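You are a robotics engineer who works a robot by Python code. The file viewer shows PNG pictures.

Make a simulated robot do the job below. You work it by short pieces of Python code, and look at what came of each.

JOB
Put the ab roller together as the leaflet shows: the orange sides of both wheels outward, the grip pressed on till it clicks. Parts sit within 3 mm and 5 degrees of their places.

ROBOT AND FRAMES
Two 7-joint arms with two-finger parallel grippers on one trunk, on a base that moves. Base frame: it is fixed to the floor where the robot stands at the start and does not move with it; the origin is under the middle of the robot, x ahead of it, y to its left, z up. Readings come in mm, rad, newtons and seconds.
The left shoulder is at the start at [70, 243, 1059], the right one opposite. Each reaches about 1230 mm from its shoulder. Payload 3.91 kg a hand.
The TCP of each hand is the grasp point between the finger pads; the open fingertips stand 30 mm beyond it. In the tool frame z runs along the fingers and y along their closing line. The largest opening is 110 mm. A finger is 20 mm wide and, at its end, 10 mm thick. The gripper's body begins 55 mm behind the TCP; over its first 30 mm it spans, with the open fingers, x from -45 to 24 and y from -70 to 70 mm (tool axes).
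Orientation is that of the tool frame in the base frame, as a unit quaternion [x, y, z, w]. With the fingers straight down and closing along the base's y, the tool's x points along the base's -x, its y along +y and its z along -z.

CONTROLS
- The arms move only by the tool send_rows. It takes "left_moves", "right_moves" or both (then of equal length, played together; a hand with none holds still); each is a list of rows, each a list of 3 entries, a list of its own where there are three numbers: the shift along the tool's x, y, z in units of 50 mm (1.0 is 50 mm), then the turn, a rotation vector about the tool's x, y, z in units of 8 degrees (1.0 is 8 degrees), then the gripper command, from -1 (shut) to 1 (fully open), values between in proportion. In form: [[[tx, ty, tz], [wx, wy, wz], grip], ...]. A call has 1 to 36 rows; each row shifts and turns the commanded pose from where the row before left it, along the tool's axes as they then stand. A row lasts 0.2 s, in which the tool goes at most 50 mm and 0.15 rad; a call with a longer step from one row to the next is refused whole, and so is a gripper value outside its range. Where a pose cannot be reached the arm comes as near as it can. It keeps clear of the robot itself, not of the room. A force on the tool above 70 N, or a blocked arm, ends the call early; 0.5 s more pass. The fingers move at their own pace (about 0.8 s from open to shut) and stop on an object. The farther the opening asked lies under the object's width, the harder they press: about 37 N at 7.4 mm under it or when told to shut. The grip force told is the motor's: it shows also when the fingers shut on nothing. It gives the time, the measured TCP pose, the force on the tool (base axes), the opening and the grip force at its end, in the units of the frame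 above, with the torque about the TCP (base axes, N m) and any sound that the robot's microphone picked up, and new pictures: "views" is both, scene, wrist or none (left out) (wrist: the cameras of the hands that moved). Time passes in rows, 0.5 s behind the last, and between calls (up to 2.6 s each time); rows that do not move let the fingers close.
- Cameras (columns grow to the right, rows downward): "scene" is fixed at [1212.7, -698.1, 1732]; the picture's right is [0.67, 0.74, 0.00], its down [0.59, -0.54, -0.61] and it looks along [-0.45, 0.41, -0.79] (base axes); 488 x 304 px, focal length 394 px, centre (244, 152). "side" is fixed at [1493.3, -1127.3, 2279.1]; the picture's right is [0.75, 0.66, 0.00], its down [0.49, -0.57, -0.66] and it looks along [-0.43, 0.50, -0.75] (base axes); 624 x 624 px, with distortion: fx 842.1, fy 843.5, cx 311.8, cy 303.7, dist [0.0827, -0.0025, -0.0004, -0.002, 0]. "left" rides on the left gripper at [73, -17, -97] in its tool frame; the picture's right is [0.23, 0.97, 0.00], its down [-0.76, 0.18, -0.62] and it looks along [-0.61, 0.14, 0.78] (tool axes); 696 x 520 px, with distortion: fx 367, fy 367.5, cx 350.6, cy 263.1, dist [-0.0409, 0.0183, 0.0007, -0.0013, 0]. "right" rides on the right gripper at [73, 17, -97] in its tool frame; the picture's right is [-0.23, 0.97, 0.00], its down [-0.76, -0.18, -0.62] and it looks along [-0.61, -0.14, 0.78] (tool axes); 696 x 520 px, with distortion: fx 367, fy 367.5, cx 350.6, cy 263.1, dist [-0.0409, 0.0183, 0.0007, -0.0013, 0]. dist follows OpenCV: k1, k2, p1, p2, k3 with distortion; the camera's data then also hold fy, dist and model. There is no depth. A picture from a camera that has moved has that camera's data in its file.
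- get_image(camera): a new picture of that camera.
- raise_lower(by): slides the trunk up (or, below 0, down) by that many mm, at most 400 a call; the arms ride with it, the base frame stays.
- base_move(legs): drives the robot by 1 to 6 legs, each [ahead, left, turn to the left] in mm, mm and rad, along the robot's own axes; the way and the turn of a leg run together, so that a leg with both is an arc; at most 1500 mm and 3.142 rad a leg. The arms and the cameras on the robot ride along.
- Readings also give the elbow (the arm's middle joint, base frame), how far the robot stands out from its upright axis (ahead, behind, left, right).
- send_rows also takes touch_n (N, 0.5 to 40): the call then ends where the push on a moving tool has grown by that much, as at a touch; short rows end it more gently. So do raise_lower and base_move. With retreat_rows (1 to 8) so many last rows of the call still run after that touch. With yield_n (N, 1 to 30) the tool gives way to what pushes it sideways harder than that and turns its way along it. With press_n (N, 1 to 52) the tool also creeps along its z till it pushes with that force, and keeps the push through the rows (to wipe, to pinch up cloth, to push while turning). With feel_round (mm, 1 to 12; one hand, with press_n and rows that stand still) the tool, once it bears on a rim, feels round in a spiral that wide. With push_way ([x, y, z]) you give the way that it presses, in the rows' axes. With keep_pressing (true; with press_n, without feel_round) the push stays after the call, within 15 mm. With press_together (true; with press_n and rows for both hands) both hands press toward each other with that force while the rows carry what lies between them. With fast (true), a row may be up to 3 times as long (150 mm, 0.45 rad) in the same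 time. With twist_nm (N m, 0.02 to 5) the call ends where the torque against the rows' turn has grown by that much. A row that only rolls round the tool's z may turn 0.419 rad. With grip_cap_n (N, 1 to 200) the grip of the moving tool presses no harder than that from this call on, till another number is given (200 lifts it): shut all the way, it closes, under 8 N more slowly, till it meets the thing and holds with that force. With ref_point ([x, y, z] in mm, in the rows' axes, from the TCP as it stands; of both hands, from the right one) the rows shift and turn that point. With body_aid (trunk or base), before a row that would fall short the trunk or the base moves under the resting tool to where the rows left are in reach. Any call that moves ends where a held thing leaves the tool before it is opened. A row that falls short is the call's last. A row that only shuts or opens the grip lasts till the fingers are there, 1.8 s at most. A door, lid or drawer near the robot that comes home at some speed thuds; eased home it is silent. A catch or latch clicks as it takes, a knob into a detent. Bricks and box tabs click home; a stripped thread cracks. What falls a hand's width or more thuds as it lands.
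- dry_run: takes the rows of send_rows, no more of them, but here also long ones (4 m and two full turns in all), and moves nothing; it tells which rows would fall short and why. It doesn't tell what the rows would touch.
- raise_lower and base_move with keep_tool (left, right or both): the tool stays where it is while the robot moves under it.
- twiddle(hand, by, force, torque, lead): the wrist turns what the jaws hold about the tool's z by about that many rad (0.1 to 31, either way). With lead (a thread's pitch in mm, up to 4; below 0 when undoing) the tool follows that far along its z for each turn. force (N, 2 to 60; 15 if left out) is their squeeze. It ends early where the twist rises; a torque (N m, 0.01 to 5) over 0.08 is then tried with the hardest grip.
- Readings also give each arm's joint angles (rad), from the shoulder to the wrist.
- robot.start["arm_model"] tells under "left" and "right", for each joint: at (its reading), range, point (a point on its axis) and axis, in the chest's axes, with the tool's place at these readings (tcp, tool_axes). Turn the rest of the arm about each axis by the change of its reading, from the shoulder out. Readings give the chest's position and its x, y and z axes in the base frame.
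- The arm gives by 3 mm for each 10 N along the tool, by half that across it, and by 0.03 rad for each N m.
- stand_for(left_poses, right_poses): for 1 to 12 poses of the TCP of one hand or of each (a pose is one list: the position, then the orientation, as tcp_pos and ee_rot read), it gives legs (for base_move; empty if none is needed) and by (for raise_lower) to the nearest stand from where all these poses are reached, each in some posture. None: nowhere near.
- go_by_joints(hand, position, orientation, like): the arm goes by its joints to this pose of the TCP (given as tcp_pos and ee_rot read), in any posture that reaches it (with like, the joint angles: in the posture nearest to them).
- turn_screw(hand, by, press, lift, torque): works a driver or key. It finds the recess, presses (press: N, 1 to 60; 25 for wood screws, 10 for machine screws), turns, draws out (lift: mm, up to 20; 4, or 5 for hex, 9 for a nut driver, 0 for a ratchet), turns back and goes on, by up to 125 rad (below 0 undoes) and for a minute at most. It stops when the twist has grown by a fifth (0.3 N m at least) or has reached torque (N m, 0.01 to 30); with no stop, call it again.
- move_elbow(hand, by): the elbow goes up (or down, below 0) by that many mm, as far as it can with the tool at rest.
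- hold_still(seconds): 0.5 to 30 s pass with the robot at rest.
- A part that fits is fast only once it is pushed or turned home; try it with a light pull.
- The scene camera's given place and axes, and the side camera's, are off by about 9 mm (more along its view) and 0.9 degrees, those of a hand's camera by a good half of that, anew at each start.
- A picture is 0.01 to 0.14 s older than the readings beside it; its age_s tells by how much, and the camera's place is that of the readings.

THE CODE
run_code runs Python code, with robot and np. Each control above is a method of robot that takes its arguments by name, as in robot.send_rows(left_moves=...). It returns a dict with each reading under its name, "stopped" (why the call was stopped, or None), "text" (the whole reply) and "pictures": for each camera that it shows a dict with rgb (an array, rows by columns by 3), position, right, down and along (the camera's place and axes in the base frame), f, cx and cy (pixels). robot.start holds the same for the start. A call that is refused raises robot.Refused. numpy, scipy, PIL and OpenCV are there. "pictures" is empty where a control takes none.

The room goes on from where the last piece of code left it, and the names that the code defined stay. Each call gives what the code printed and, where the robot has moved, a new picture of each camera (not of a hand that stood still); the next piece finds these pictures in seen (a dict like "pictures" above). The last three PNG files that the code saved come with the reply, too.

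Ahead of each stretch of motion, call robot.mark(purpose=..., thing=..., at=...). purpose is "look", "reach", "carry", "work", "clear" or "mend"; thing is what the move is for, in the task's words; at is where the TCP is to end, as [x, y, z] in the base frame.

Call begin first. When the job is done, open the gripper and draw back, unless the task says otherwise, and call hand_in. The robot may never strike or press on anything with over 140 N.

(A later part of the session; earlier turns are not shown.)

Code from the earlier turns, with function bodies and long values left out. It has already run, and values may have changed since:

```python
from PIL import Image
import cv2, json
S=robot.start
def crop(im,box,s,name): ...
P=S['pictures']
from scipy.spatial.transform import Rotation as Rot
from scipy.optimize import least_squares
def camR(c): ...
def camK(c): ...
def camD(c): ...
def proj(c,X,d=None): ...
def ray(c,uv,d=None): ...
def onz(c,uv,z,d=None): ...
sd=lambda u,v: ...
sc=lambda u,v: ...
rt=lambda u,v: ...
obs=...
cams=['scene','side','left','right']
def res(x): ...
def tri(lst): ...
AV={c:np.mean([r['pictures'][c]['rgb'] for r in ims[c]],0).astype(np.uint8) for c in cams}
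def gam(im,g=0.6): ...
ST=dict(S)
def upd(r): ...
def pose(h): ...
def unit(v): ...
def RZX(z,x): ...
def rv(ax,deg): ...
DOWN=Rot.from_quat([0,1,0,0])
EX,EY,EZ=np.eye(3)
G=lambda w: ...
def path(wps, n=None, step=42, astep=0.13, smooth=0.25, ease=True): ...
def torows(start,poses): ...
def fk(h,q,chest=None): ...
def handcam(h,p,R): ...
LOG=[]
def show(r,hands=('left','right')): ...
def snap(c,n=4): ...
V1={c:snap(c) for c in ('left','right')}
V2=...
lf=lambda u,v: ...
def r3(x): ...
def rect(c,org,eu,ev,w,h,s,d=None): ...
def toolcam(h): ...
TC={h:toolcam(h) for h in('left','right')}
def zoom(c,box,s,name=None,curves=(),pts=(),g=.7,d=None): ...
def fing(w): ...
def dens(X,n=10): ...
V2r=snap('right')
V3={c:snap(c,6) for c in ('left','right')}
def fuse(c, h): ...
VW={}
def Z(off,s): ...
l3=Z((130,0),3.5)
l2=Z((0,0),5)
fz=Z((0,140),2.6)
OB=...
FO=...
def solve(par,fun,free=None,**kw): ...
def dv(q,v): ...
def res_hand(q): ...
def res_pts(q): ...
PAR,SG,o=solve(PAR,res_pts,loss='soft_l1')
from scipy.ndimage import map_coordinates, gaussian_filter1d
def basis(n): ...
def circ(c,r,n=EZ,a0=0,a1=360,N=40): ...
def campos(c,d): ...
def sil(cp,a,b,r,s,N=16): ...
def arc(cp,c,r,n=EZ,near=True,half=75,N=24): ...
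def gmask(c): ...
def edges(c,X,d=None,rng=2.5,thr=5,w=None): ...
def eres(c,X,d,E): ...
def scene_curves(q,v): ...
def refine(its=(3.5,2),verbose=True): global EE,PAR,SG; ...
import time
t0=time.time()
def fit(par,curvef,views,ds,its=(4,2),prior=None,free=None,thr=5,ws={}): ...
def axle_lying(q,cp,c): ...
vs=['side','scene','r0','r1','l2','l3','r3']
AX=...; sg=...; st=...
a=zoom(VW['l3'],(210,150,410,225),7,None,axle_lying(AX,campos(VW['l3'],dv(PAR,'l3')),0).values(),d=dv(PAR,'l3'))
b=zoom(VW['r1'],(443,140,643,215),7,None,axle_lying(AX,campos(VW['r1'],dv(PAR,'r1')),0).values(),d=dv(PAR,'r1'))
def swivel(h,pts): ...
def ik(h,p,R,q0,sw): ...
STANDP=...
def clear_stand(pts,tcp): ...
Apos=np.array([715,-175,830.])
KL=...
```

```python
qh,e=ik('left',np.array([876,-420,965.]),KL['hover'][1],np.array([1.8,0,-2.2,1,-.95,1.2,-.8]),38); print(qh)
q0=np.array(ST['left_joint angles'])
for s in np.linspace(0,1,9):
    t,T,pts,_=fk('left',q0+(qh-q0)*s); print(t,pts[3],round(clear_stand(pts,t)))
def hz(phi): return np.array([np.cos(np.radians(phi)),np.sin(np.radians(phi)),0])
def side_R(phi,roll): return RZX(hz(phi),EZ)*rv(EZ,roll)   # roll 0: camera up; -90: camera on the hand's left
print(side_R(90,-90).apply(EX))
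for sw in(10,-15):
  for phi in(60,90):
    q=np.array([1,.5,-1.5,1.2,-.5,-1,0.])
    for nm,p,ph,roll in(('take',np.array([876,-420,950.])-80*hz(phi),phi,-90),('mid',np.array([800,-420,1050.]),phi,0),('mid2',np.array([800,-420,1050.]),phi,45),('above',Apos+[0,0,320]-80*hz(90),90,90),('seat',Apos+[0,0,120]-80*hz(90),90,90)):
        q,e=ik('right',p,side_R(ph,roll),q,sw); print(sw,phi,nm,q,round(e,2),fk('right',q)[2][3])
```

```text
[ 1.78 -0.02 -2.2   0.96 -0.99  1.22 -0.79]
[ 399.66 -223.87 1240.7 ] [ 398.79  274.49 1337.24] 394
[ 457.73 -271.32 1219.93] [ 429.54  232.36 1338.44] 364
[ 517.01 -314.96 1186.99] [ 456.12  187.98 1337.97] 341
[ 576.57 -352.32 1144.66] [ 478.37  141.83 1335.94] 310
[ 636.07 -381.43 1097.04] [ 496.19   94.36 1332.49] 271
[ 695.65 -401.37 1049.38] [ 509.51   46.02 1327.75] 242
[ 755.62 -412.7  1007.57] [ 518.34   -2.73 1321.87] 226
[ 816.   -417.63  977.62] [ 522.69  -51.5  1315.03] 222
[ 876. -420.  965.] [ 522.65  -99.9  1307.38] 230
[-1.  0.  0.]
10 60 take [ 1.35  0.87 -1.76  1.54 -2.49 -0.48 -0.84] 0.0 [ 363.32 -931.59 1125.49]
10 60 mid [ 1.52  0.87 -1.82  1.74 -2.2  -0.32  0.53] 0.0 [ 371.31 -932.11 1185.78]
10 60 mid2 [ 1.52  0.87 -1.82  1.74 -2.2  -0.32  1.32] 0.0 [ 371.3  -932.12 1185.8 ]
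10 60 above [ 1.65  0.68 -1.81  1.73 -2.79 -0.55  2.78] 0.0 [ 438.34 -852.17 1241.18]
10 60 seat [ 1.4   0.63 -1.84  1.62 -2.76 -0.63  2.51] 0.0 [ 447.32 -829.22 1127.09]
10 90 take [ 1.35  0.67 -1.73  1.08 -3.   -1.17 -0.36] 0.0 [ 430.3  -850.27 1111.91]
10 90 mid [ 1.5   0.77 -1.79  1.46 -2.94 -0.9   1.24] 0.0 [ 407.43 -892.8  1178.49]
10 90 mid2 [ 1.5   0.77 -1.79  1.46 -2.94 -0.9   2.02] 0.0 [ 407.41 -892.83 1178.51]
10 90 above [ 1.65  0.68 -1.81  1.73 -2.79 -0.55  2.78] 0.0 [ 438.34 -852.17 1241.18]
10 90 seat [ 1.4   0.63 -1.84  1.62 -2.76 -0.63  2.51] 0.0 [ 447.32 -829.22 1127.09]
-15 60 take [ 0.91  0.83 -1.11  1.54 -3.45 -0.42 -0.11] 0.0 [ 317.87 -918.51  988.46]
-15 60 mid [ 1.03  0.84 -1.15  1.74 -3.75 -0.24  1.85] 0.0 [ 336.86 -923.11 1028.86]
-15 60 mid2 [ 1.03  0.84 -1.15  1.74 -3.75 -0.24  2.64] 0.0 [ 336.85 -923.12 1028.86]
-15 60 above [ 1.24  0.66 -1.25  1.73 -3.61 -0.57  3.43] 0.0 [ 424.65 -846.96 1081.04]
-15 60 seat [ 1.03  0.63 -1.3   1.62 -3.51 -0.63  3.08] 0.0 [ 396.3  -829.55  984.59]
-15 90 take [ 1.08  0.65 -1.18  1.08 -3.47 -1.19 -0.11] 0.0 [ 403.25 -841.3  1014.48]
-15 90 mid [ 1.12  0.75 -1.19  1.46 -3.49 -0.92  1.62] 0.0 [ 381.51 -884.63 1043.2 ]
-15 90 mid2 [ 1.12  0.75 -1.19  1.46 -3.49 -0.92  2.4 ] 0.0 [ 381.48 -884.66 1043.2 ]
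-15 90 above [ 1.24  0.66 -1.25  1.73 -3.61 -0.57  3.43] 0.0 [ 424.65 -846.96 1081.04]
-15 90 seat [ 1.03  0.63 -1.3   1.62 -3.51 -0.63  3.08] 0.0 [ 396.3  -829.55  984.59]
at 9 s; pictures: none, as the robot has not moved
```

```python
Rhub=rv(EZ,88.7)*DOWN
robot.mark(purpose='reach',thing='first wheel',at=[876.5,-419.7,882])
r=show(robot.go_by_joints(hand='left',position=[876.5,-419.7,965],orientation=list(Rhub.as_quat()),like=[float(a) for a in qh]))
VW['l4']=fuse(snap('left',6),'left'); print(VW['l4']['pose'][0],np.degrees((VW['l4']['pose'][1]*Rhub.inv()).as_rotvec()))
PAR['e_l4']=np.zeros(6)
zoom(VW['l4'],(130,0,600,330),3.5,'a.png',scene_curves(PAR,'l4').values(),d=dv(PAR,'l4'));
```

```text
stopped: None t 13.2
left [ 875.8 -420.7  966.5] F [0.0, -0.4, 0.3] T [-0.02, 0.01, 0.02] w 110.0 g 0.1 elb [542.2, -87.0, 1301.6] q [1.787, 0.005, -2.164, 1.011, -1.038, 1.216, -0.757]
right [ 451.2 -833.7 1283.1] F [-0.1, 0.8, 1.1] T [-0.01, 0.03, 0.0] w 109.9 g 0.1 elb [8.8, -1040.2, 1425.5] q [0.19, 1.969, 0.096, 2.079, 2.058, -1.634, 0.503]
[ 876.78 -419.86  965.92] [-0.04 -0.14 -0.07]
at 13 s; pictures: scene, left, side, a.png
```

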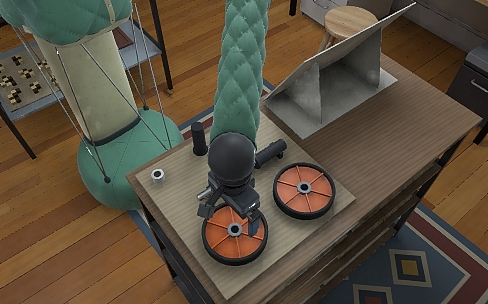

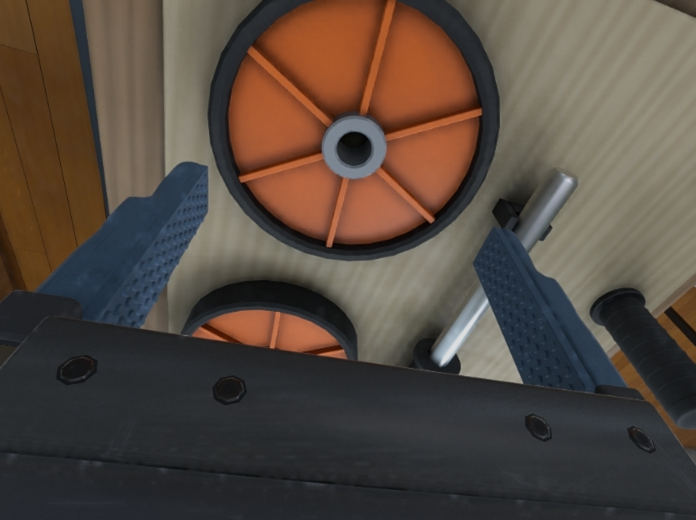

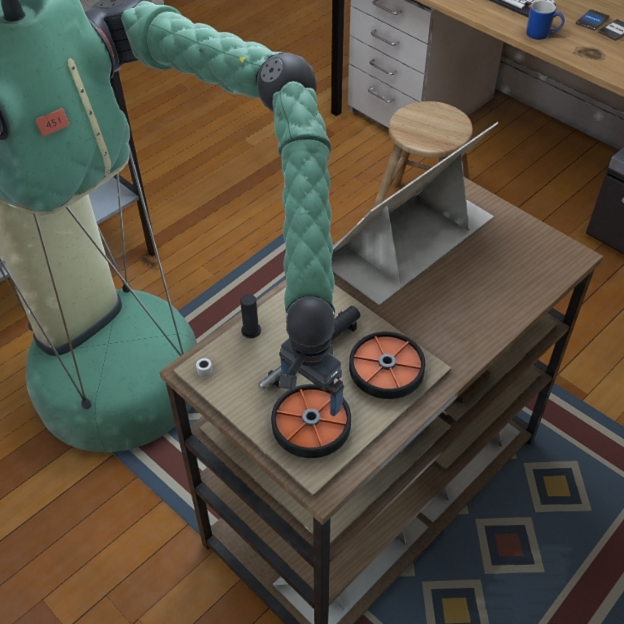

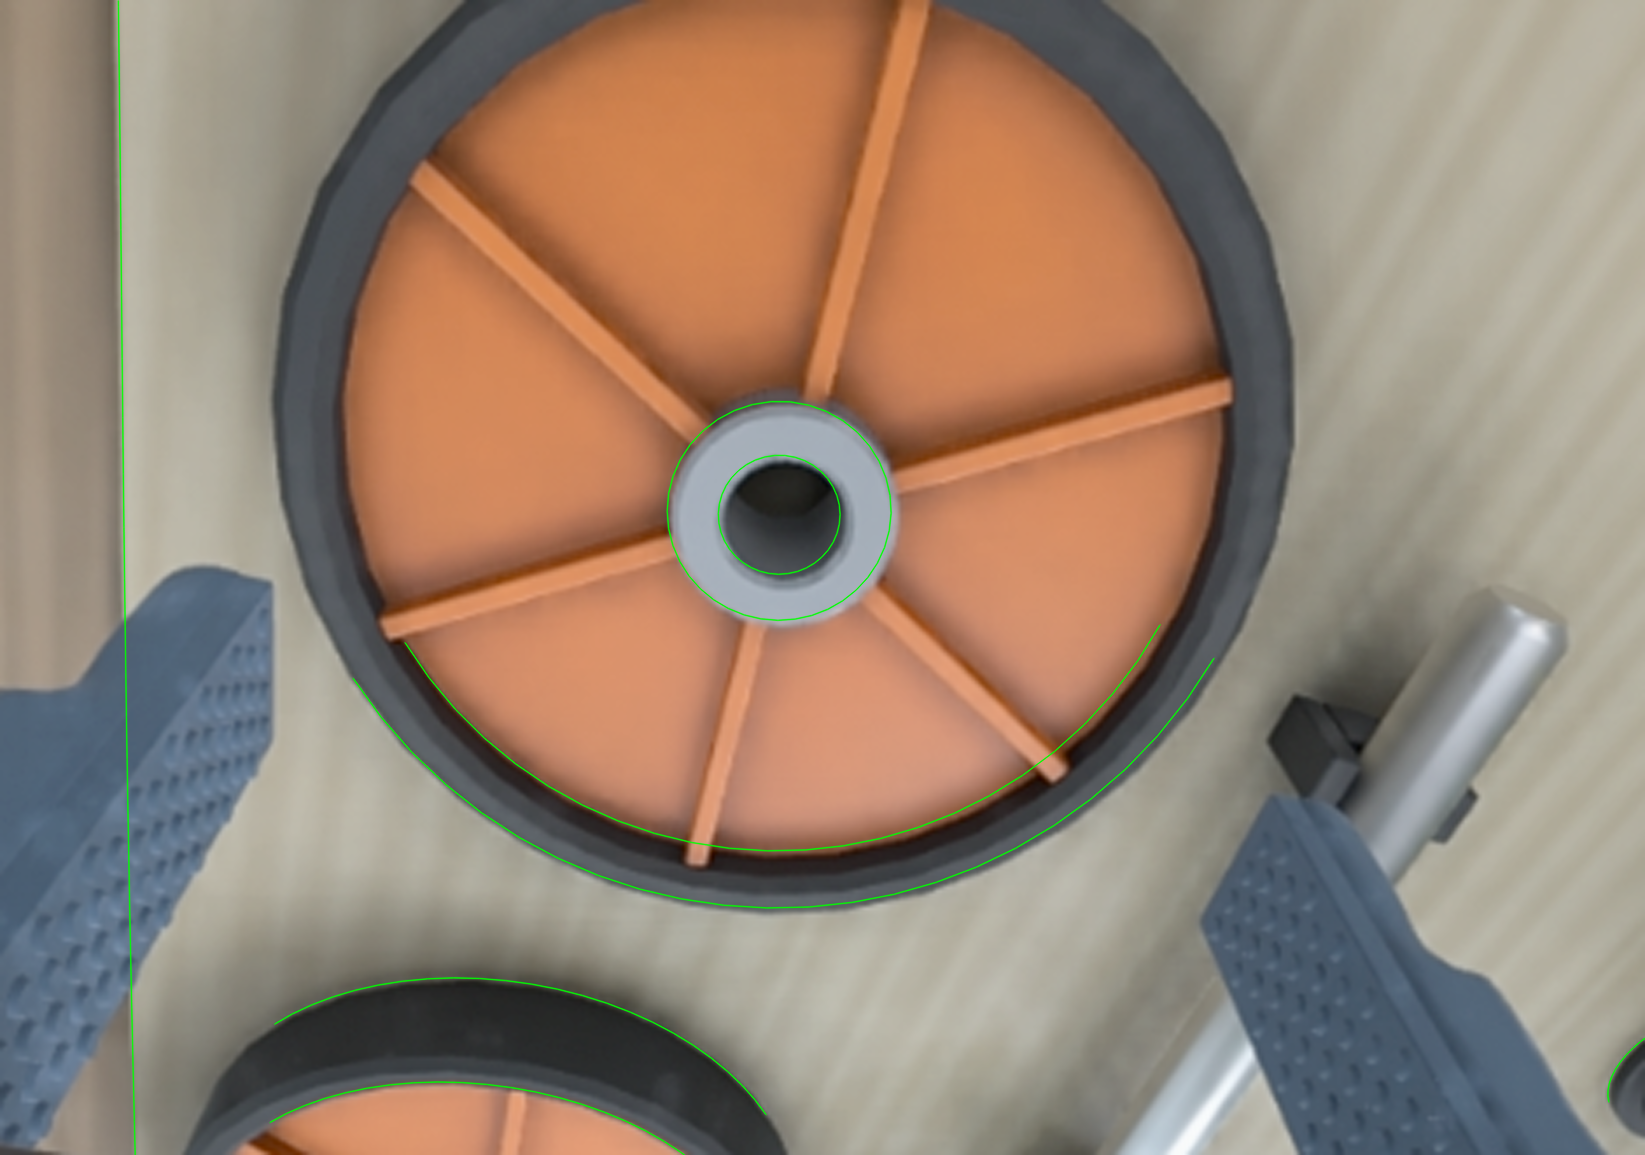

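```python
OB['w1']['l4']=(130+786/3.5-.5,518/3.5-.5)
for k in 'ABCD': OB[k]={v:uv for v,uv in OB[k].items()}
refine(its=(3,1.8))
zoom(VW['l4'],(130,0,696,430),3,'a.png',scene_curves(PAR,'l4').values(),d=dv(PAR,'l4'));
l4=Z((130,0),3.5)
X=onz(VW['l4'],[l4(421,172),l4(1229,390),l4(1060,772),l4(696,866),l4(386,629)],857,dv(PAR,'l4'))
print(np.degrees(np.arctan2(X[:,1]-PAR['W1'][1],X[:,0]-PAR['W1'][0])),np.linalg.norm(X[:,:2]-PAR['W1'],axis=1))
```

```text
m_scene [ 1.12 -9.18 17.55] [-0.52  0.02 -0.04] [2.29 2.51 1.28]
m_side [-0.03  2.88 -0.14] [0.05 0.11 0.66] [3.22 3.07 1.95]
m_left [-2.19 -2.18  2.58] [ 0.4   0.52 -0.02] [0.15 0.33 0.66]
m_right [ 3.44 -2.28 -4.6 ] [-0.54 -0.64  0.27] [0.16 0.34 0.69]
e_l0 [-0.18  0.16 -0.29] [ 0.   -0.01 -0.02] [0.48 0.49 0.5 ]
e_r0 [ 0.42  0.33 -0.2 ] [0.01 0.02 0.03] [0.47 0.45 0.43]
e_l1 [-0.11 -0.02  0.2 ] [ 0.01 -0.01  0.02] [0.52 0.54 0.54]
e_r1 [0.2  0.57 0.23] [-0.04  0.    0.02] [0.46 0.51 0.43]
e_l2 [-0.37 -0.33 -0.69] [ 0.07 -0.02 -0.  ] [0.54 0.57 0.53]
e_r2 [-0.05 -0.03  0.39] [-0.   -0.01  0.01] [0.46 0.51 0.44]
e_l3 [ 0.21 -0.84 -1.05] [ 0.04 -0.02  0.04] [0.47 0.49 0.43]
e_r3 [0.24 0.44 0.07] [-0.04 -0.    0.06] [0.58 0.59 0.59]
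sp [ 615.54 -463.96  853.93] [0.56 0.45 1.01]
grip [ 614.98 -320.04  934.38] [0.56 0.47 0.95]
tip [ 746.6  -430.54  859.77] [0.62 0.48 0.95]
w1 [ 875.78 -419.86  859.8 ] [0.54 0.44 0.87]
w2 [ 907.36 -210.03  859.8 ] [0.57 0.5  0.88]
fing [ 9.29 55.47 29.57] [0.1  0.23 0.48]
scr [ 22.67 -63.51  45.75  25.11] [0.32 0.61 0.31 0.18]
board [ 787.05 -311.96  832.6    -0.07  208.39  208.59] [0.52 0.41 0.8  0.   0.32 0.27]
wheel [860.15  17.89   9.72  79.48 858.77  71.08 851.06] [0.79 0.06 0.05 0.13 0.8  0.14 0.81]
W1 [ 875.92 -419.53] [0.48 0.37]
W2 [ 907.65 -209.86] [0.5 0.4]
SP [ 615.75 -463.7   854.48   15.74    9.63] [0.44 0.34 0.8  0.12 0.07]
GR [ 615.8  -320.54  935.12   16.91   21.97] [0.42 0.32 0.75 0.06 0.14]
e_l4 [-0.61 -0.42  0.25] [-0.04  0.07  0.02] [0.5  0.49 0.44]
[ -31.9  -151.71  148.66   88.57   28.32] [70.24 70.73 70.34 71.42 70.48]
at 13 s; pictures: a.png
```

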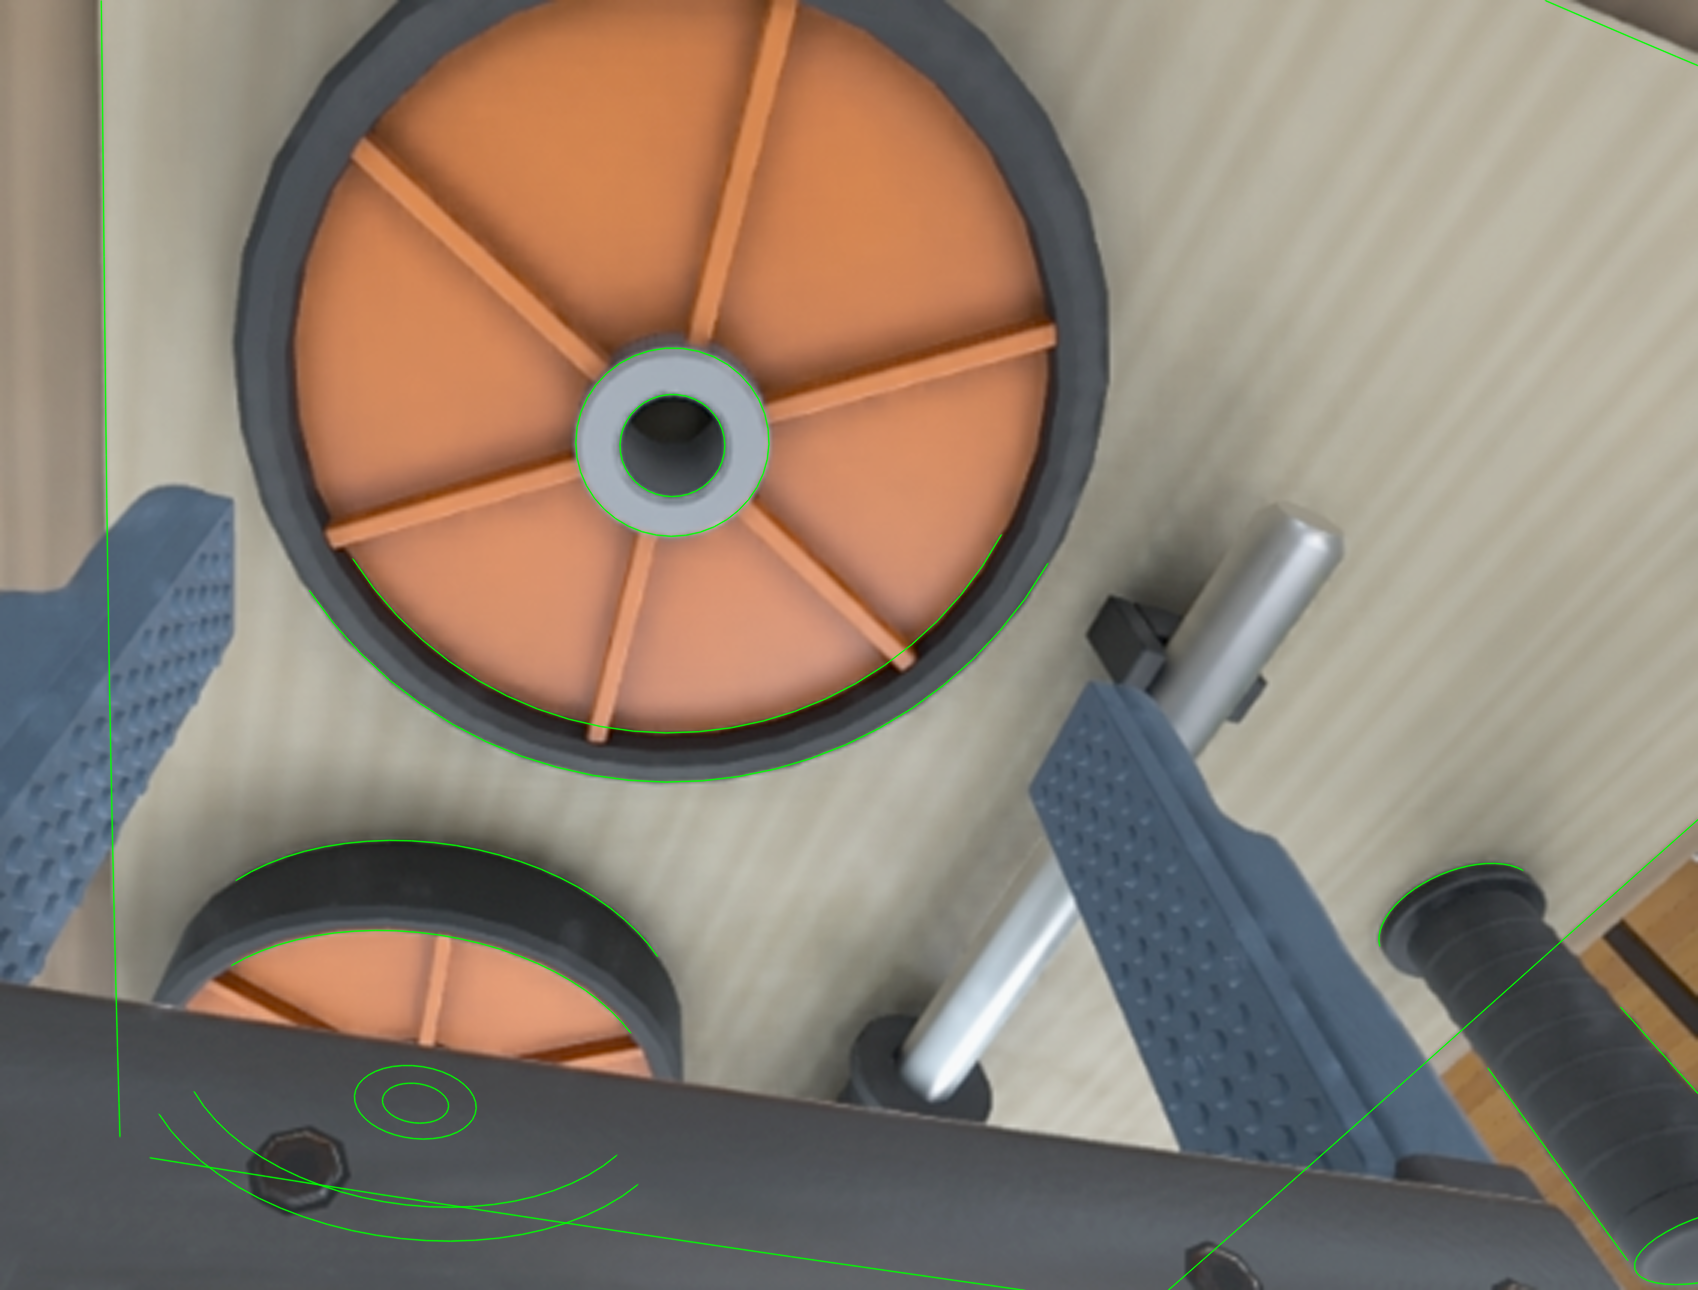

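```python
CMD={'left':(np.array([876.5,-419.7,965.]),Rhub,1.0),'right':(*pose('right'),1.0)}
def play(left=None,right=None,check=True,**kw):
    a={}
    if left is not None: a['left_moves']=torows(CMD['left'],left)
    if right is not None: a['right_moves']=torows(CMD['right'],right)
    if check:
        d=robot.dry_run(**a)
        if 'every row is in reach' not in d['text']: print(d['text']); raise RuntimeError('not in reach')
    r=robot.send_rows(**a,**kw); hs=[h for h,v in(('left',left),('right',right)) if v is not None]
    show(r); LOG.append(r)
    for h,v in(('left',left),('right',right)):
        if v is not None:
            if r['stopped'] is None and 'press_n' not in kw and 'yield_n' not in kw: CMD[h]=v[-1]
            else: CMD[h]=(*fuse(snap(h,1),h)['pose'],v[-1][2])
            p,R=fuse(snap(h,1),h)['pose']; print('  ',h,'fused',p,'off plan',p-v[-1][0],np.degrees((R*v[-1][1].inv()).as_rotvec()))
    return r
def V(*a): return np.array(a,float)
Rhub=rv(EZ,88.4)*DOWN
r=play(left=path([CMD['left'],(V(876,-419.5,896),Rhub,G(60))],n=4))
r=play(left=path([CMD['left'],(V(876,-419.5,885),Rhub,G(60))],n=3,ease=False)+[(V(876,-419.5,z),Rhub,G(60)) for z in np.arange(884,877.9,-1)],touch_n=3)
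print(r['text'])
```

```text
stopped: None t 14.4
left [ 876.4 -419.3  893.4] F [0.5, 0.5, 0.0] T [-0.02, -0.01, 0.01] w 59.7 g 0.1 elb [547.6, -92.2, 1261.4] q [1.705, -0.01, -2.183, 0.977, -1.08, 1.164, -0.756]
right [ 450.8 -833.6 1283.4] F [0.1, -0.6, 0.9] T [0.03, 0.01, 0.02] w 109.9 g 0.0 elb [9.9, -1039.6, 1423.1] q [0.192, 1.969, 0.096, 2.079, 2.058, -1.634, 0.503]
   left joints allow a turn about the tool's z of : [2.269, -3.84]
   left fused [ 877.58 -419.3   893.32] off plan [ 1.58  0.2  -2.68] [ 0.2  -0.26  0.29]
stopped: stopped in row 8 (left hand): the force on the tool changed by as much as was asked; the commanded pose now lies on the row's line, as far along as the tool got t 16.6
left [ 874.4 -418.7  883.1] F [0.4, 0.5, 0.4] T [-0.02, 0.02, 0.01] w 60.0 g 0.0 elb [548.0, -94.8, 1254.4] q [1.693, -0.01, -2.185, 0.977, -1.087, 1.154, -0.754]
right [ 450.9 -833.7 1283.3] F [0.4, 0.0, 0.3] T [0.02, 0.0, 0.03] w 109.9 g 0.0 elb [9.6, -1039.1, 1426.0] q [0.19, 1.969, 0.096, 2.079, 2.058, -1.634, 0.503]
   left joints allow a turn about the tool's z of : [2.269, -3.84]
   stopped in row 8 (left hand) : the force on the tool changed by as much as was asked; the commanded pose now lies on the row's line, as far along as the tool got
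   left fused [ 875.31 -418.82  882.32] off plan [-0.69  0.68  4.32] [ 0.16 -0.15  0.27]
time: 16.6
left_tcp_pos: [874.4, -418.7, 883.1]
left_ee_rot: [-0.699, 0.716, 0.0, 0.001]
left_ft_force: [0.4, 0.5, 0.4]
left_torque: [-0.02, 0.02, 0.01]
left_gripper_width: 60.0
left_grasp_force: 0.0
left_joint angles: [1.693, -0.01, -2.185, 0.977, -1.087, 1.154, -0.754]
left_elbow: [548.0, -94.8, 1254.4]
right_tcp_pos: [450.9, -833.7, 1283.3]
right_ee_rot: [-0.002, 1.0, 0.001, 0.0]
right_ft_force: [0.4, 0.0, 0.3]
right_torque: [0.02, 0.0, 0.03]
right_gripper_width: 109.9
right_grasp_force: 0.0
right_joint angles: [0.19, 1.969, 0.096, 2.079, 2.058, -1.634, 0.503]
right_elbow: [9.6, -1039.1, 1426.0]
left joints allow a turn about the tool's z of: [2.269, -3.84]
trunk travel left (down, up): [-654.0, 286.0]
robot x, y, heading: [-59.5, -300.0, 0.005]
stands out: [1000.0, 271.0, 318.0, 842.0]
chest position: [-67.6, -306.4, 1211.6]
chest axes: [[1.0, 0.0048, 0.0062], [-0.0048, 1.0, 0.0041], [-0.0062, -0.0041, 1.0]]
stopped in row 8 (left hand): the force on the tool changed by as much as was asked; the commanded pose now lies on the row's line, as far along as the tool got
at 17 s; pictures: scene, left, side
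```

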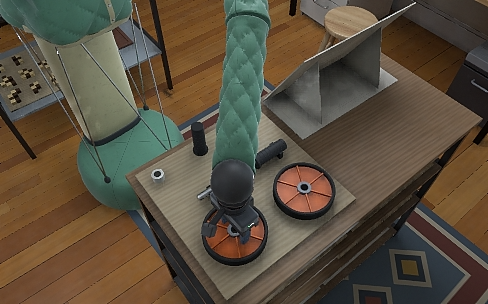

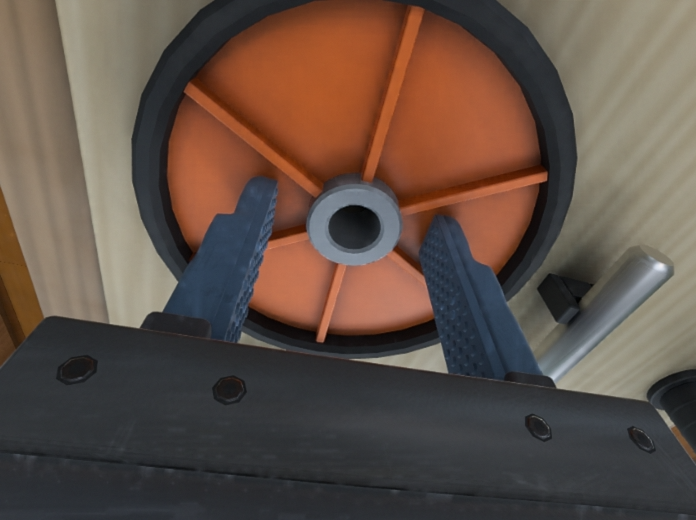

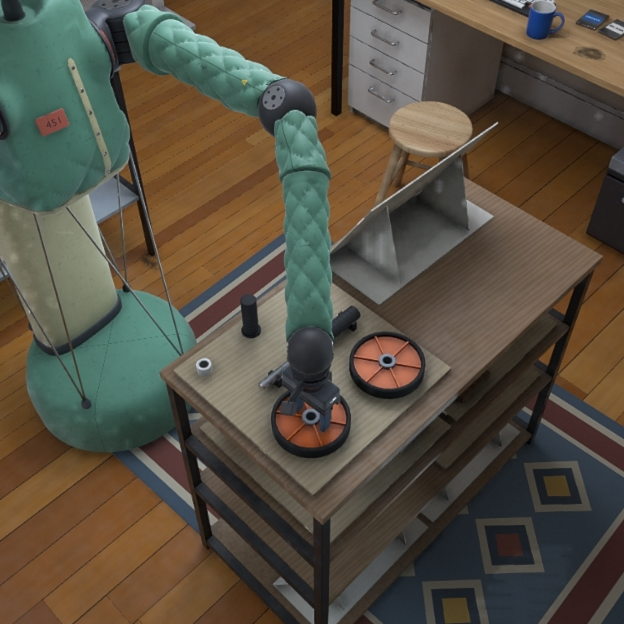

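```python
def tview(c,h): return dict(TC[h],rgb=c['rgb'],cam=h)
def nrm(q,n0): u,v=basis(n0); return unit(n0+q['t'][0]*u+q['t'][1]*v)
def wheel_top(n0):
    def f(q,cp,c):
        n=nrm(q,n0); o=q['c']
        return {'bore':arc(cp,o-.5*n,9.9,n,near=True,half=60),'hub':arc(cp,o-.5*n,18,n,near=False,half=85),'tyre':arc(cp,o-1.4*n,79.5,n,near=False,half=110,N=50),'web':arc(cp,o-9.1*n,71.1,n,near=False,half=120,N=60)}
    return f
c=snap('left',4); VW['l5']=fuse(c,'left'); PAR['e_l5']=np.zeros(6)
tv=tview(c,'left'); f=wheel_top(-EZ)
q,sg,st=fit({'c':[0,0,22],'t':[0,0]},f,[tv],[PAR['m_left']],its=(5,3,2)); print(q['c'],np.degrees(q['t']),sg,st)
zoom(tv,(120,0,600,370),3,'a.png',f(q,campos(tv,PAR['m_left']),0).values(),d=PAR['m_left'])
if abs(q['c'][0])<1.5 and abs(q['c'][1])<1.5 and q['c'][2]<23.5:
    p,R,_=CMD['left']
    r=play(left=[(p,R,-1),(p,R,-1)])
```

```text
[ 0.05  0.3  22.41] [-0.52  0.19] {'c': array([0.09, 0.08, 0.12]), 't': array([0., 0.])} [{'bore': (24, 0.05), 'hub': (21, 0.2), 'tyre': (27, 0.71), 'web': (43, 0.28)}]
stopped: None t 17.8
left [ 873.9 -419.1  883.3] F [-0.6, 0.8, -0.2] T [0.13, 0.09, 0.0] w 35.4 g 37.1 elb [547.5, -92.7, 1252.1] q [1.691, -0.01, -2.182, 0.977, -1.086, 1.157, -0.764]
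right [ 450.9 -833.7 1283.3] F [-0.2, -0.5, 0.8] T [-0.01, -0.04, -0.04] w 109.9 g 0.0 elb [9.6, -1039.1, 1426.0] q [0.19, 1.969, 0.096, 2.079, 2.058, -1.634, 0.503]
   left_mean force : [0.36, -0.1, 1.0]
   right_mean force : [-0.27, 0.14, 0.38]
   left joints allow a turn about the tool's z of : [2.269, -3.84]
   left fused [ 874.95 -419.2   883.25] off plan [-0.35 -0.38  0.93] [-0.12  0.21 -0.46]
at 18 s; pictures: scene, left, side, a.png
```

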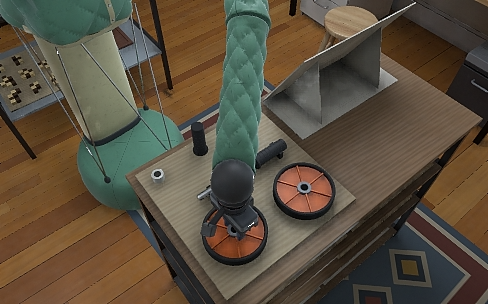

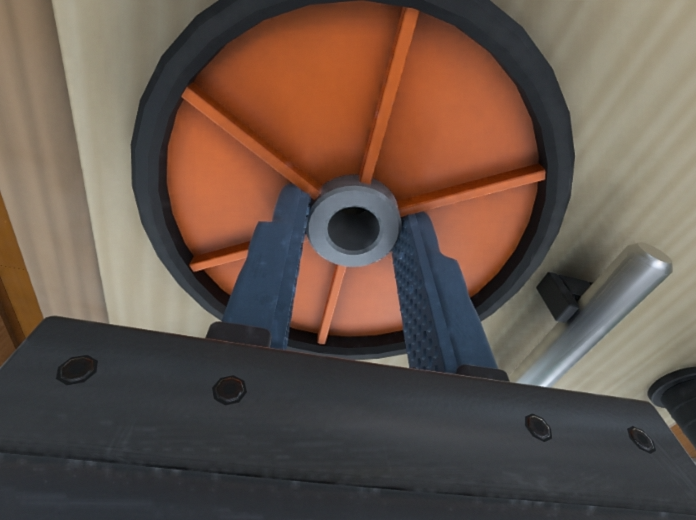

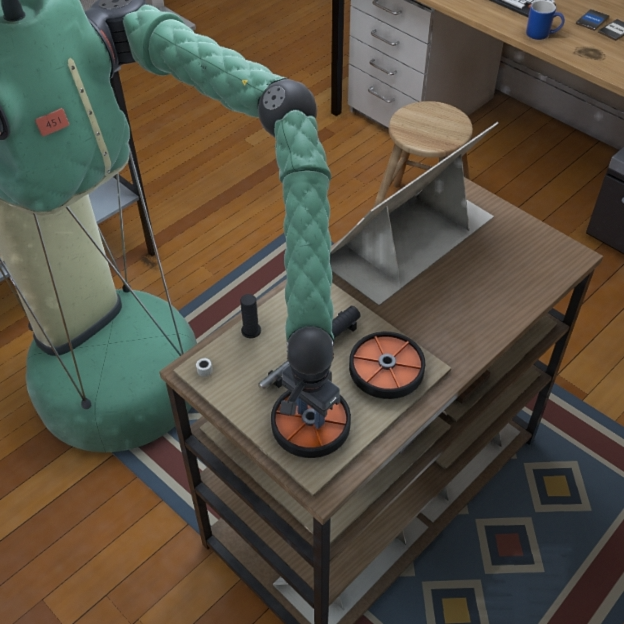

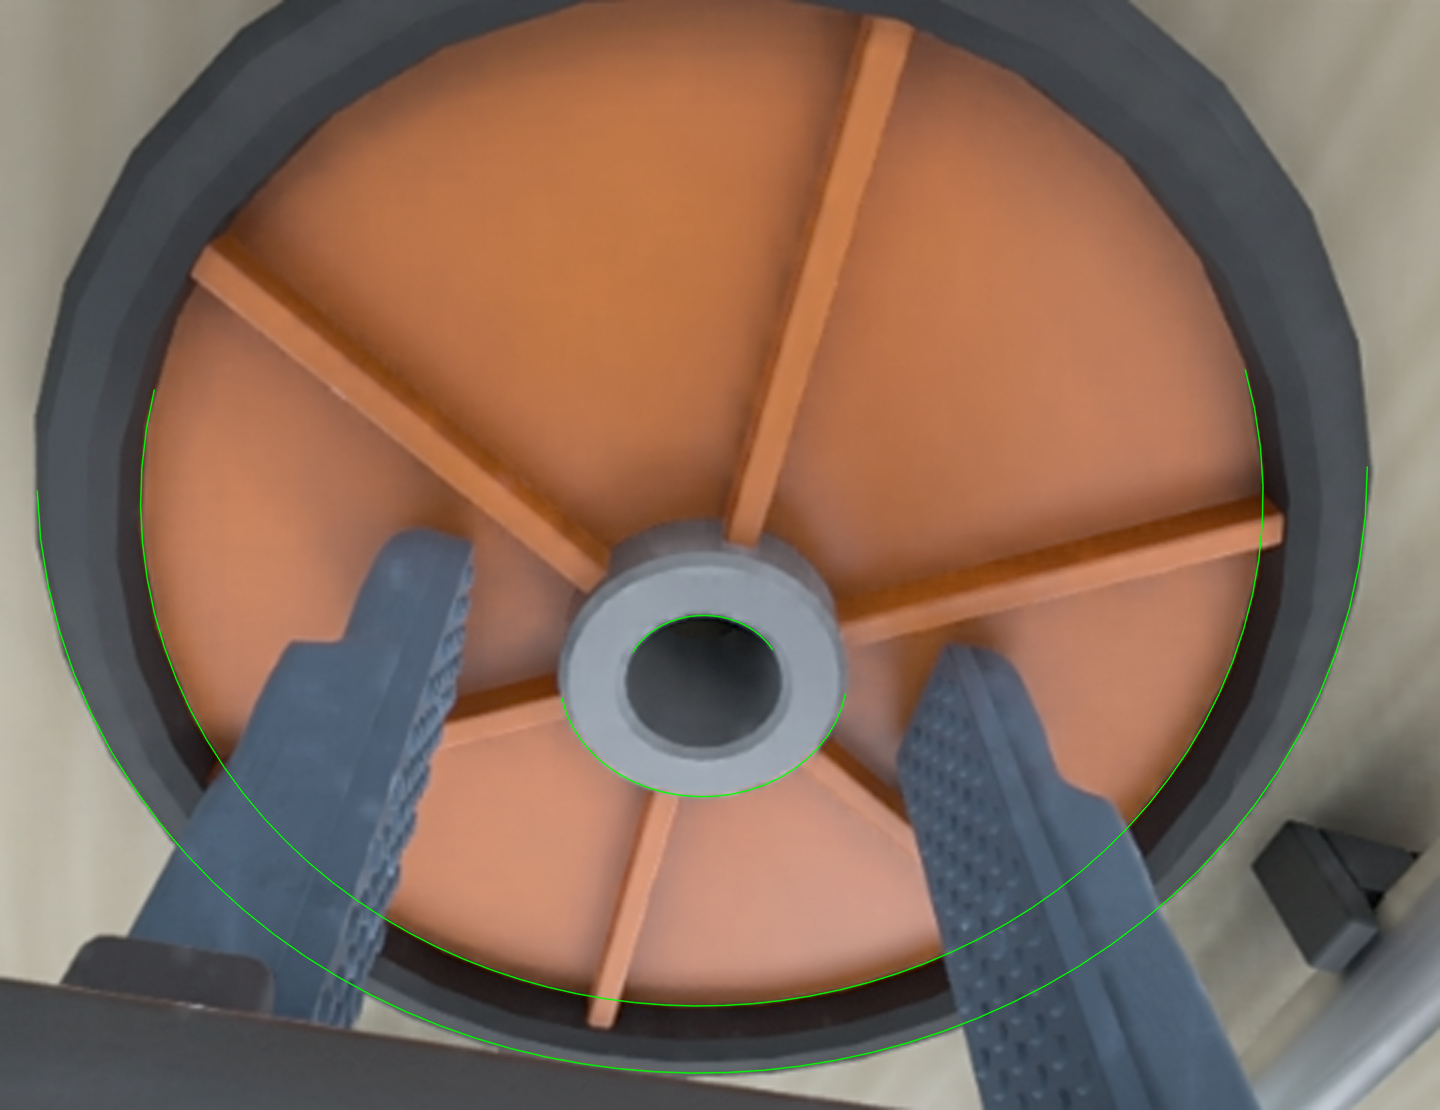

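```python
for z in(450,750,900): print(z,onz(VW['r3'],[(60,195),(0,105),(35,238),(100,330)],z,dv(PAR,'r3')).ravel())
HC=V(865,-425,950)
for sw in(25,10,0):
  for phi in(75,90):
    q=np.array([1.35,.7,-1.75,1.2,.3,1,2.6])
    for nm,p,ph,roll in(('pre',HC-160*hz(phi),phi,-90),('take',HC-80*hz(phi),phi,-90),('mid',V(800,-520,1050),phi,-180),('above',Apos+[0,0,320]-80*hz(90),90,90),('seat',Apos+[0,0,120]-80*hz(90),90,90)):
        q,e=ik('right',p,side_R(ph,roll),q,sw); print(sw,phi,nm,q,round(e,2),fk('right',q)[2][3])
qr,e=ik('right',HC-160*hz(80),side_R(80,-90),np.array([1.35,.7,-1.75,1.2,.3,1,2.6]),15)
q0=np.array(ST['right_joint angles'])
for s in np.linspace(0,1,11):
    t,T,pts,_=fk('right',q0+(qr-q0)*s); print(t,T[:,2],T[:,0],pts[3])
# same by rows from the present posture
W=[CMD['right'],(HC-160*hz(80),side_R(80,-90),1),(HC-80*hz(80),side_R(80,-90),1)]
for mid in(-180,0):
    pl=path(W+[(V(800,-520,1050),side_R(80,mid),1),(Apos+[0,0,320]-80*hz(90),side_R(90,90),1),(Apos+[0,0,120]-80*hz(90),side_R(90,90),1)],n=36,smooth=0,ease=False)
    print(mid,robot.dry_run(right_moves=torows(CMD['right'],pl))['text'])
```

```text
450 [  667.79 -1752.41   450.     420.25 -1717.4    450.     778.59 -1940.81   450.    1209.9  -2026.83   450.  ]
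750 [  573.4  -1450.41   750.     405.49 -1426.66   750.     648.56 -1578.2    750.     941.12 -1636.55   750.  ]
900 [  526.21 -1299.41   900.     398.11 -1281.29   900.     583.54 -1396.9    900.     806.73 -1441.41   900.  ]
25 75 pre [ 1.57  0.87 -2.11  1.38  0.55  0.94  2.48] 0.0 [ 372.33 -935.22 1193.32]
25 75 take [ 1.56  0.76 -2.11  1.37  0.63  0.86  2.44] 0.0 [ 410.3  -894.56 1192.59]
25 75 mid [ 1.77  0.87 -2.2   1.57  0.65  0.8   0.91] 0.0 [ 364.79 -938.65 1265.14]
25 75 above [ 1.87  0.6  -2.12  1.74  0.78  0.66 -0.68] 0.0 [ 444.06 -823.65 1333.89]
25 75 seat [ 1.6   0.55 -2.14  1.62  0.76  0.73 -0.9 ] 0.0 [ 474.87 -799.36 1209.52]
25 90 pre [ 1.5   0.72 -2.05  1.06  0.37  1.3   2.66] 0.0 [ 424.77 -874.29 1166.39]
25 90 take [ 1.52  0.66 -2.06  1.13  0.41  1.19  2.62] 0.0 [ 443.82 -848.63 1172.47]
25 90 mid [ 1.72  0.81 -2.15  1.43  0.44  1.08  1.07] 0.0 [ 390.8  -914.11 1253.63]
25 90 above [ 1.87  0.6  -2.12  1.74  0.78  0.66 -0.68] 0.0 [ 444.06 -823.65 1333.89]
25 90 seat [ 1.6   0.55 -2.14  1.62  0.76  0.73 -0.9 ] 0.0 [ 474.87 -799.36 1209.52]
10 75 pre [ 1.33  0.92 -1.71  1.38  0.22  0.87  2.68] 0.0 [ 343.82 -951.89 1121.62]
10 75 take [ 1.35  0.82 -1.75  1.37  0.28  0.79  2.65] 0.0 [ 383.83 -913.84 1121.35]
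10 75 mid [ 1.5   0.95 -1.79  1.57  0.29  0.71  1.16] 0.0 [ 342.53 -961.35 1181.92]
10 75 above [ 1.65  0.68 -1.81  1.74  0.36  0.55 -0.37] 0.0 [ 440.68 -853.64 1241.46]
10 75 seat [ 1.4   0.63 -1.84  1.62  0.38  0.62 -0.63] 0.0 [ 449.63 -830.67 1127.3 ]
10 90 pre [ 1.34  0.76 -1.71  1.06  0.1   1.27  2.8 ] 0.0 [ 404.84 -887.69 1111.37]
10 90 take [ 1.35  0.7  -1.73  1.13  0.14  1.15  2.78] 0.0 [ 423.55 -864.73 1113.73]
10 90 mid [ 1.5   0.87 -1.78  1.43  0.16  1.03  1.27] 0.0 [ 371.48 -935.09 1177.56]
10 90 above [ 1.65  0.68 -1.81  1.74  0.36  0.55 -0.37] 0.0 [ 440.68 -853.64 1241.46]
10 90 seat [ 1.4   0.63 -1.84  1.62  0.38  0.62 -0.63] 0.0 [ 449.63 -830.67 1127.3 ]
0 75 pre [ 1.15  0.92 -1.43  1.38 -0.    0.86  2.83] 0.0 [ 327.17 -952.   1071.61]
0 75 take [ 1.2   0.82 -1.49  1.37  0.04  0.77  2.81] 0.0 [ 367.44 -915.59 1071.66]
0 75 mid [ 1.3   0.96 -1.5   1.57  0.02  0.69  1.35] 0.0 [ 329.77 -963.97 1123.88]
0 75 above [ 1.49  0.69 -1.59  1.74  0.02  0.52 -0.1 ] 0.0 [ 436.28 -859.96 1177.  ]
0 75 seat [ 1.25  0.65 -1.63  1.62  0.08  0.59 -0.41] 0.0 [ 430.12 -838.77 1069.95]
0 90 pre [ 1.22  0.76 -1.47  1.06 -0.07  1.27  2.89] 0.0 [ 393.26 -888.24 1072.99]
0 90 take [ 1.23  0.71 -1.51  1.13 -0.05  1.15  2.88] 0.0 [ 411.07 -866.36 1072.76]
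0 90 mid [ 1.32  0.88 -1.51  1.43 -0.04  1.02  1.41] 0.0 [ 360.48 -937.66 1124.51]
0 90 above [ 1.49  0.69 -1.59  1.74  0.02  0.52 -0.1 ] 0.0 [ 436.28 -859.96 1177.  ]
0 90 seat [ 1.25  0.65 -1.63  1.62  0.08  0.59 -0.41] 0.0 [ 430.12 -838.77 1069.95]
[ 442.56 -830.12 1285.36] [ 0.01 -0.   -1.  ] [-1.   -0.   -0.01] [   -8.59 -1042.77  1424.41]
[ 511.72 -894.81 1241.91] [ 0.29  0.08 -0.95] [-0.91  0.33 -0.25] [  -14.5  -1065.25  1362.19]
[ 579.13 -950.27 1194.87] [ 0.53  0.09 -0.84] [-0.7   0.6  -0.37] [   -6.07 -1079.77  1300.05]
[ 644.41 -986.12 1146.12] [ 0.72  0.08 -0.69] [-0.48  0.78 -0.4 ] [   16.17 -1086.13  1241.61]
[ 707.57 -994.24 1099.93] [ 0.85  0.09 -0.52] [-0.3   0.88 -0.35] [   50.85 -1084.39  1190.24]
[ 766.89 -970.39 1060.81] [ 0.93  0.13 -0.33] [-0.23  0.93 -0.27] [   95.8  -1074.83  1148.81]
[ 817.9  -915.14 1031.08] [ 0.96  0.24 -0.15] [-0.27  0.94 -0.19] [  148.32 -1057.92  1119.56]
[ 854.09 -834.53 1009.47] [0.91 0.42 0.  ] [-0.42  0.9  -0.12] [  205.3  -1034.31  1103.95]
[ 869.48 -740.55  991.58] [0.76 0.65 0.1 ] [-0.64  0.76 -0.09] [  263.5  -1004.75  1102.63]
[ 862.19 -650.23  972.32] [0.5  0.86 0.1 ] [-0.86  0.51 -0.07] [ 319.69 -970.06 1115.47]
[ 837.22 -582.57  950.  ] [0.17 0.98 0.  ] [-0.98  0.17 -0.  ] [ 370.92 -931.06 1141.6 ]
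-180 right hand would fall short: row 8, 9, 10, 11, 12, 13, 14, 15, 16, 17, 18, 19, 20, 21, 22, 23, 24, 25, 26, 27, 28, 29, 30, 31, 32, 33, 34, 35, 36 (row 8: joint 1, 5 at its end (1 is at the shoulder); short by 26.0 mm and 0.087 rad; another posture of the arm reaches the last pose; with body_aid the robot looks for a place from which the rows are in reach)
0 right hand would fall short: row 8, 9, 10, 11, 12, 13, 14, 15, 16, 17, 18, 19, 20, 21, 22, 23, 24, 25, 26, 27, 28, 29, 30, 31, 32, 33, 34, 35, 36 (row 8: joint 1, 5 at its end (1 is at the shoulder); short by 26.0 mm and 0.087 rad; another posture of the arm reaches the last pose; with body_aid the robot looks for a place from which the rows are in reach)
at 18 s; pictures: scene, side
```

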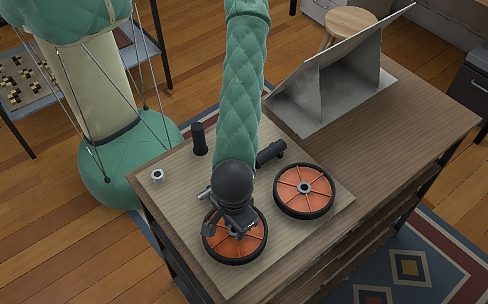

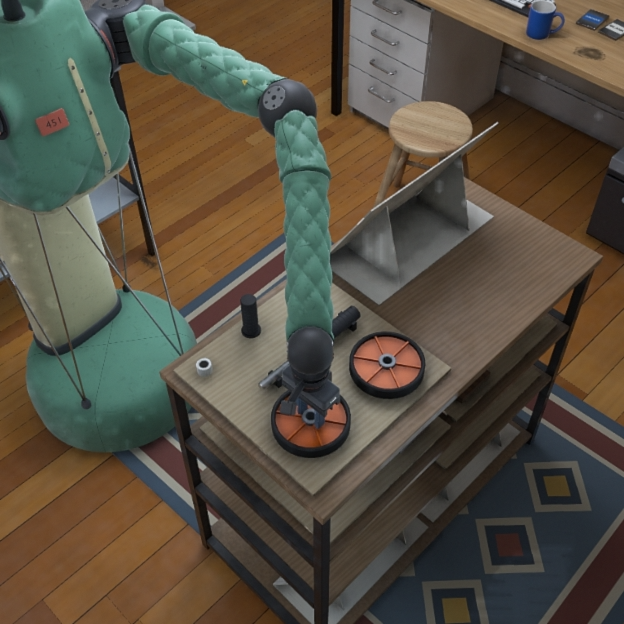

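```python
HC=V(872,-422,945); PH=80
pr=HC-175*hz(PH); Rr=side_R(PH,-90)
qr,e=ik('right',pr,Rr,qr,15)
robot.mark(purpose='reach',thing='first wheel',at=[float(a) for a in HC-78*hz(PH)])
try:
    r=show(robot.go_by_joints(hand='right',position=[float(a) for a in pr],orientation=[float(a) for a in Rr.as_quat()],like=[float(a) for a in qr]))
    CMD['right']=(pr,Rr,1.0)
    VW['r4']=fuse(snap('right',6),'right'); print(VW['r4']['pose'][0]-pr,np.degrees((VW['r4']['pose'][1]*Rr.inv()).as_rotvec()))
    PAR['e_r4']=np.zeros(6)
    zoom(VW['r4'],(0,0,696,400),2.5,'a.png',[X for k,X in scene_curves(PAR,'r4').items() if k[0] in 'Wb'],d=dv(PAR,'r4'))
except robot.Refused as e: print(e)
```

```text
stopped: None t 23.3
left [ 873.7 -420.3  884.1] F [-0.2, -0.5, 0.4] T [-0.01, -0.19, -0.05] w 35.4 g 36.9 elb [547.1, -91.5, 1257.0] q [1.698, -0.01, -2.183, 0.988, -1.089, 1.152, -0.754]
right [ 841.3 -594.6  944.7] F [-0.6, 0.7, -0.9] T [0.01, 0.01, 0.0] w 109.9 g 0.1 elb [376.5, -935.5, 1131.9] q [1.381, 0.885, -1.792, 1.293, 0.236, 1.011, 2.683]
[ 0.31 -0.6   0.08] [-0.01 -0.14 -0.19]
code8:17: RuntimeWarning: invalid value encountered in cast
  for X in curves: cv2.polylines(a,[(f(X)*16).astype(np.int32)],False,(0,255,0),1,cv2.LINE_AA,4)
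at 23 s; pictures: scene, right, side, a.png
```

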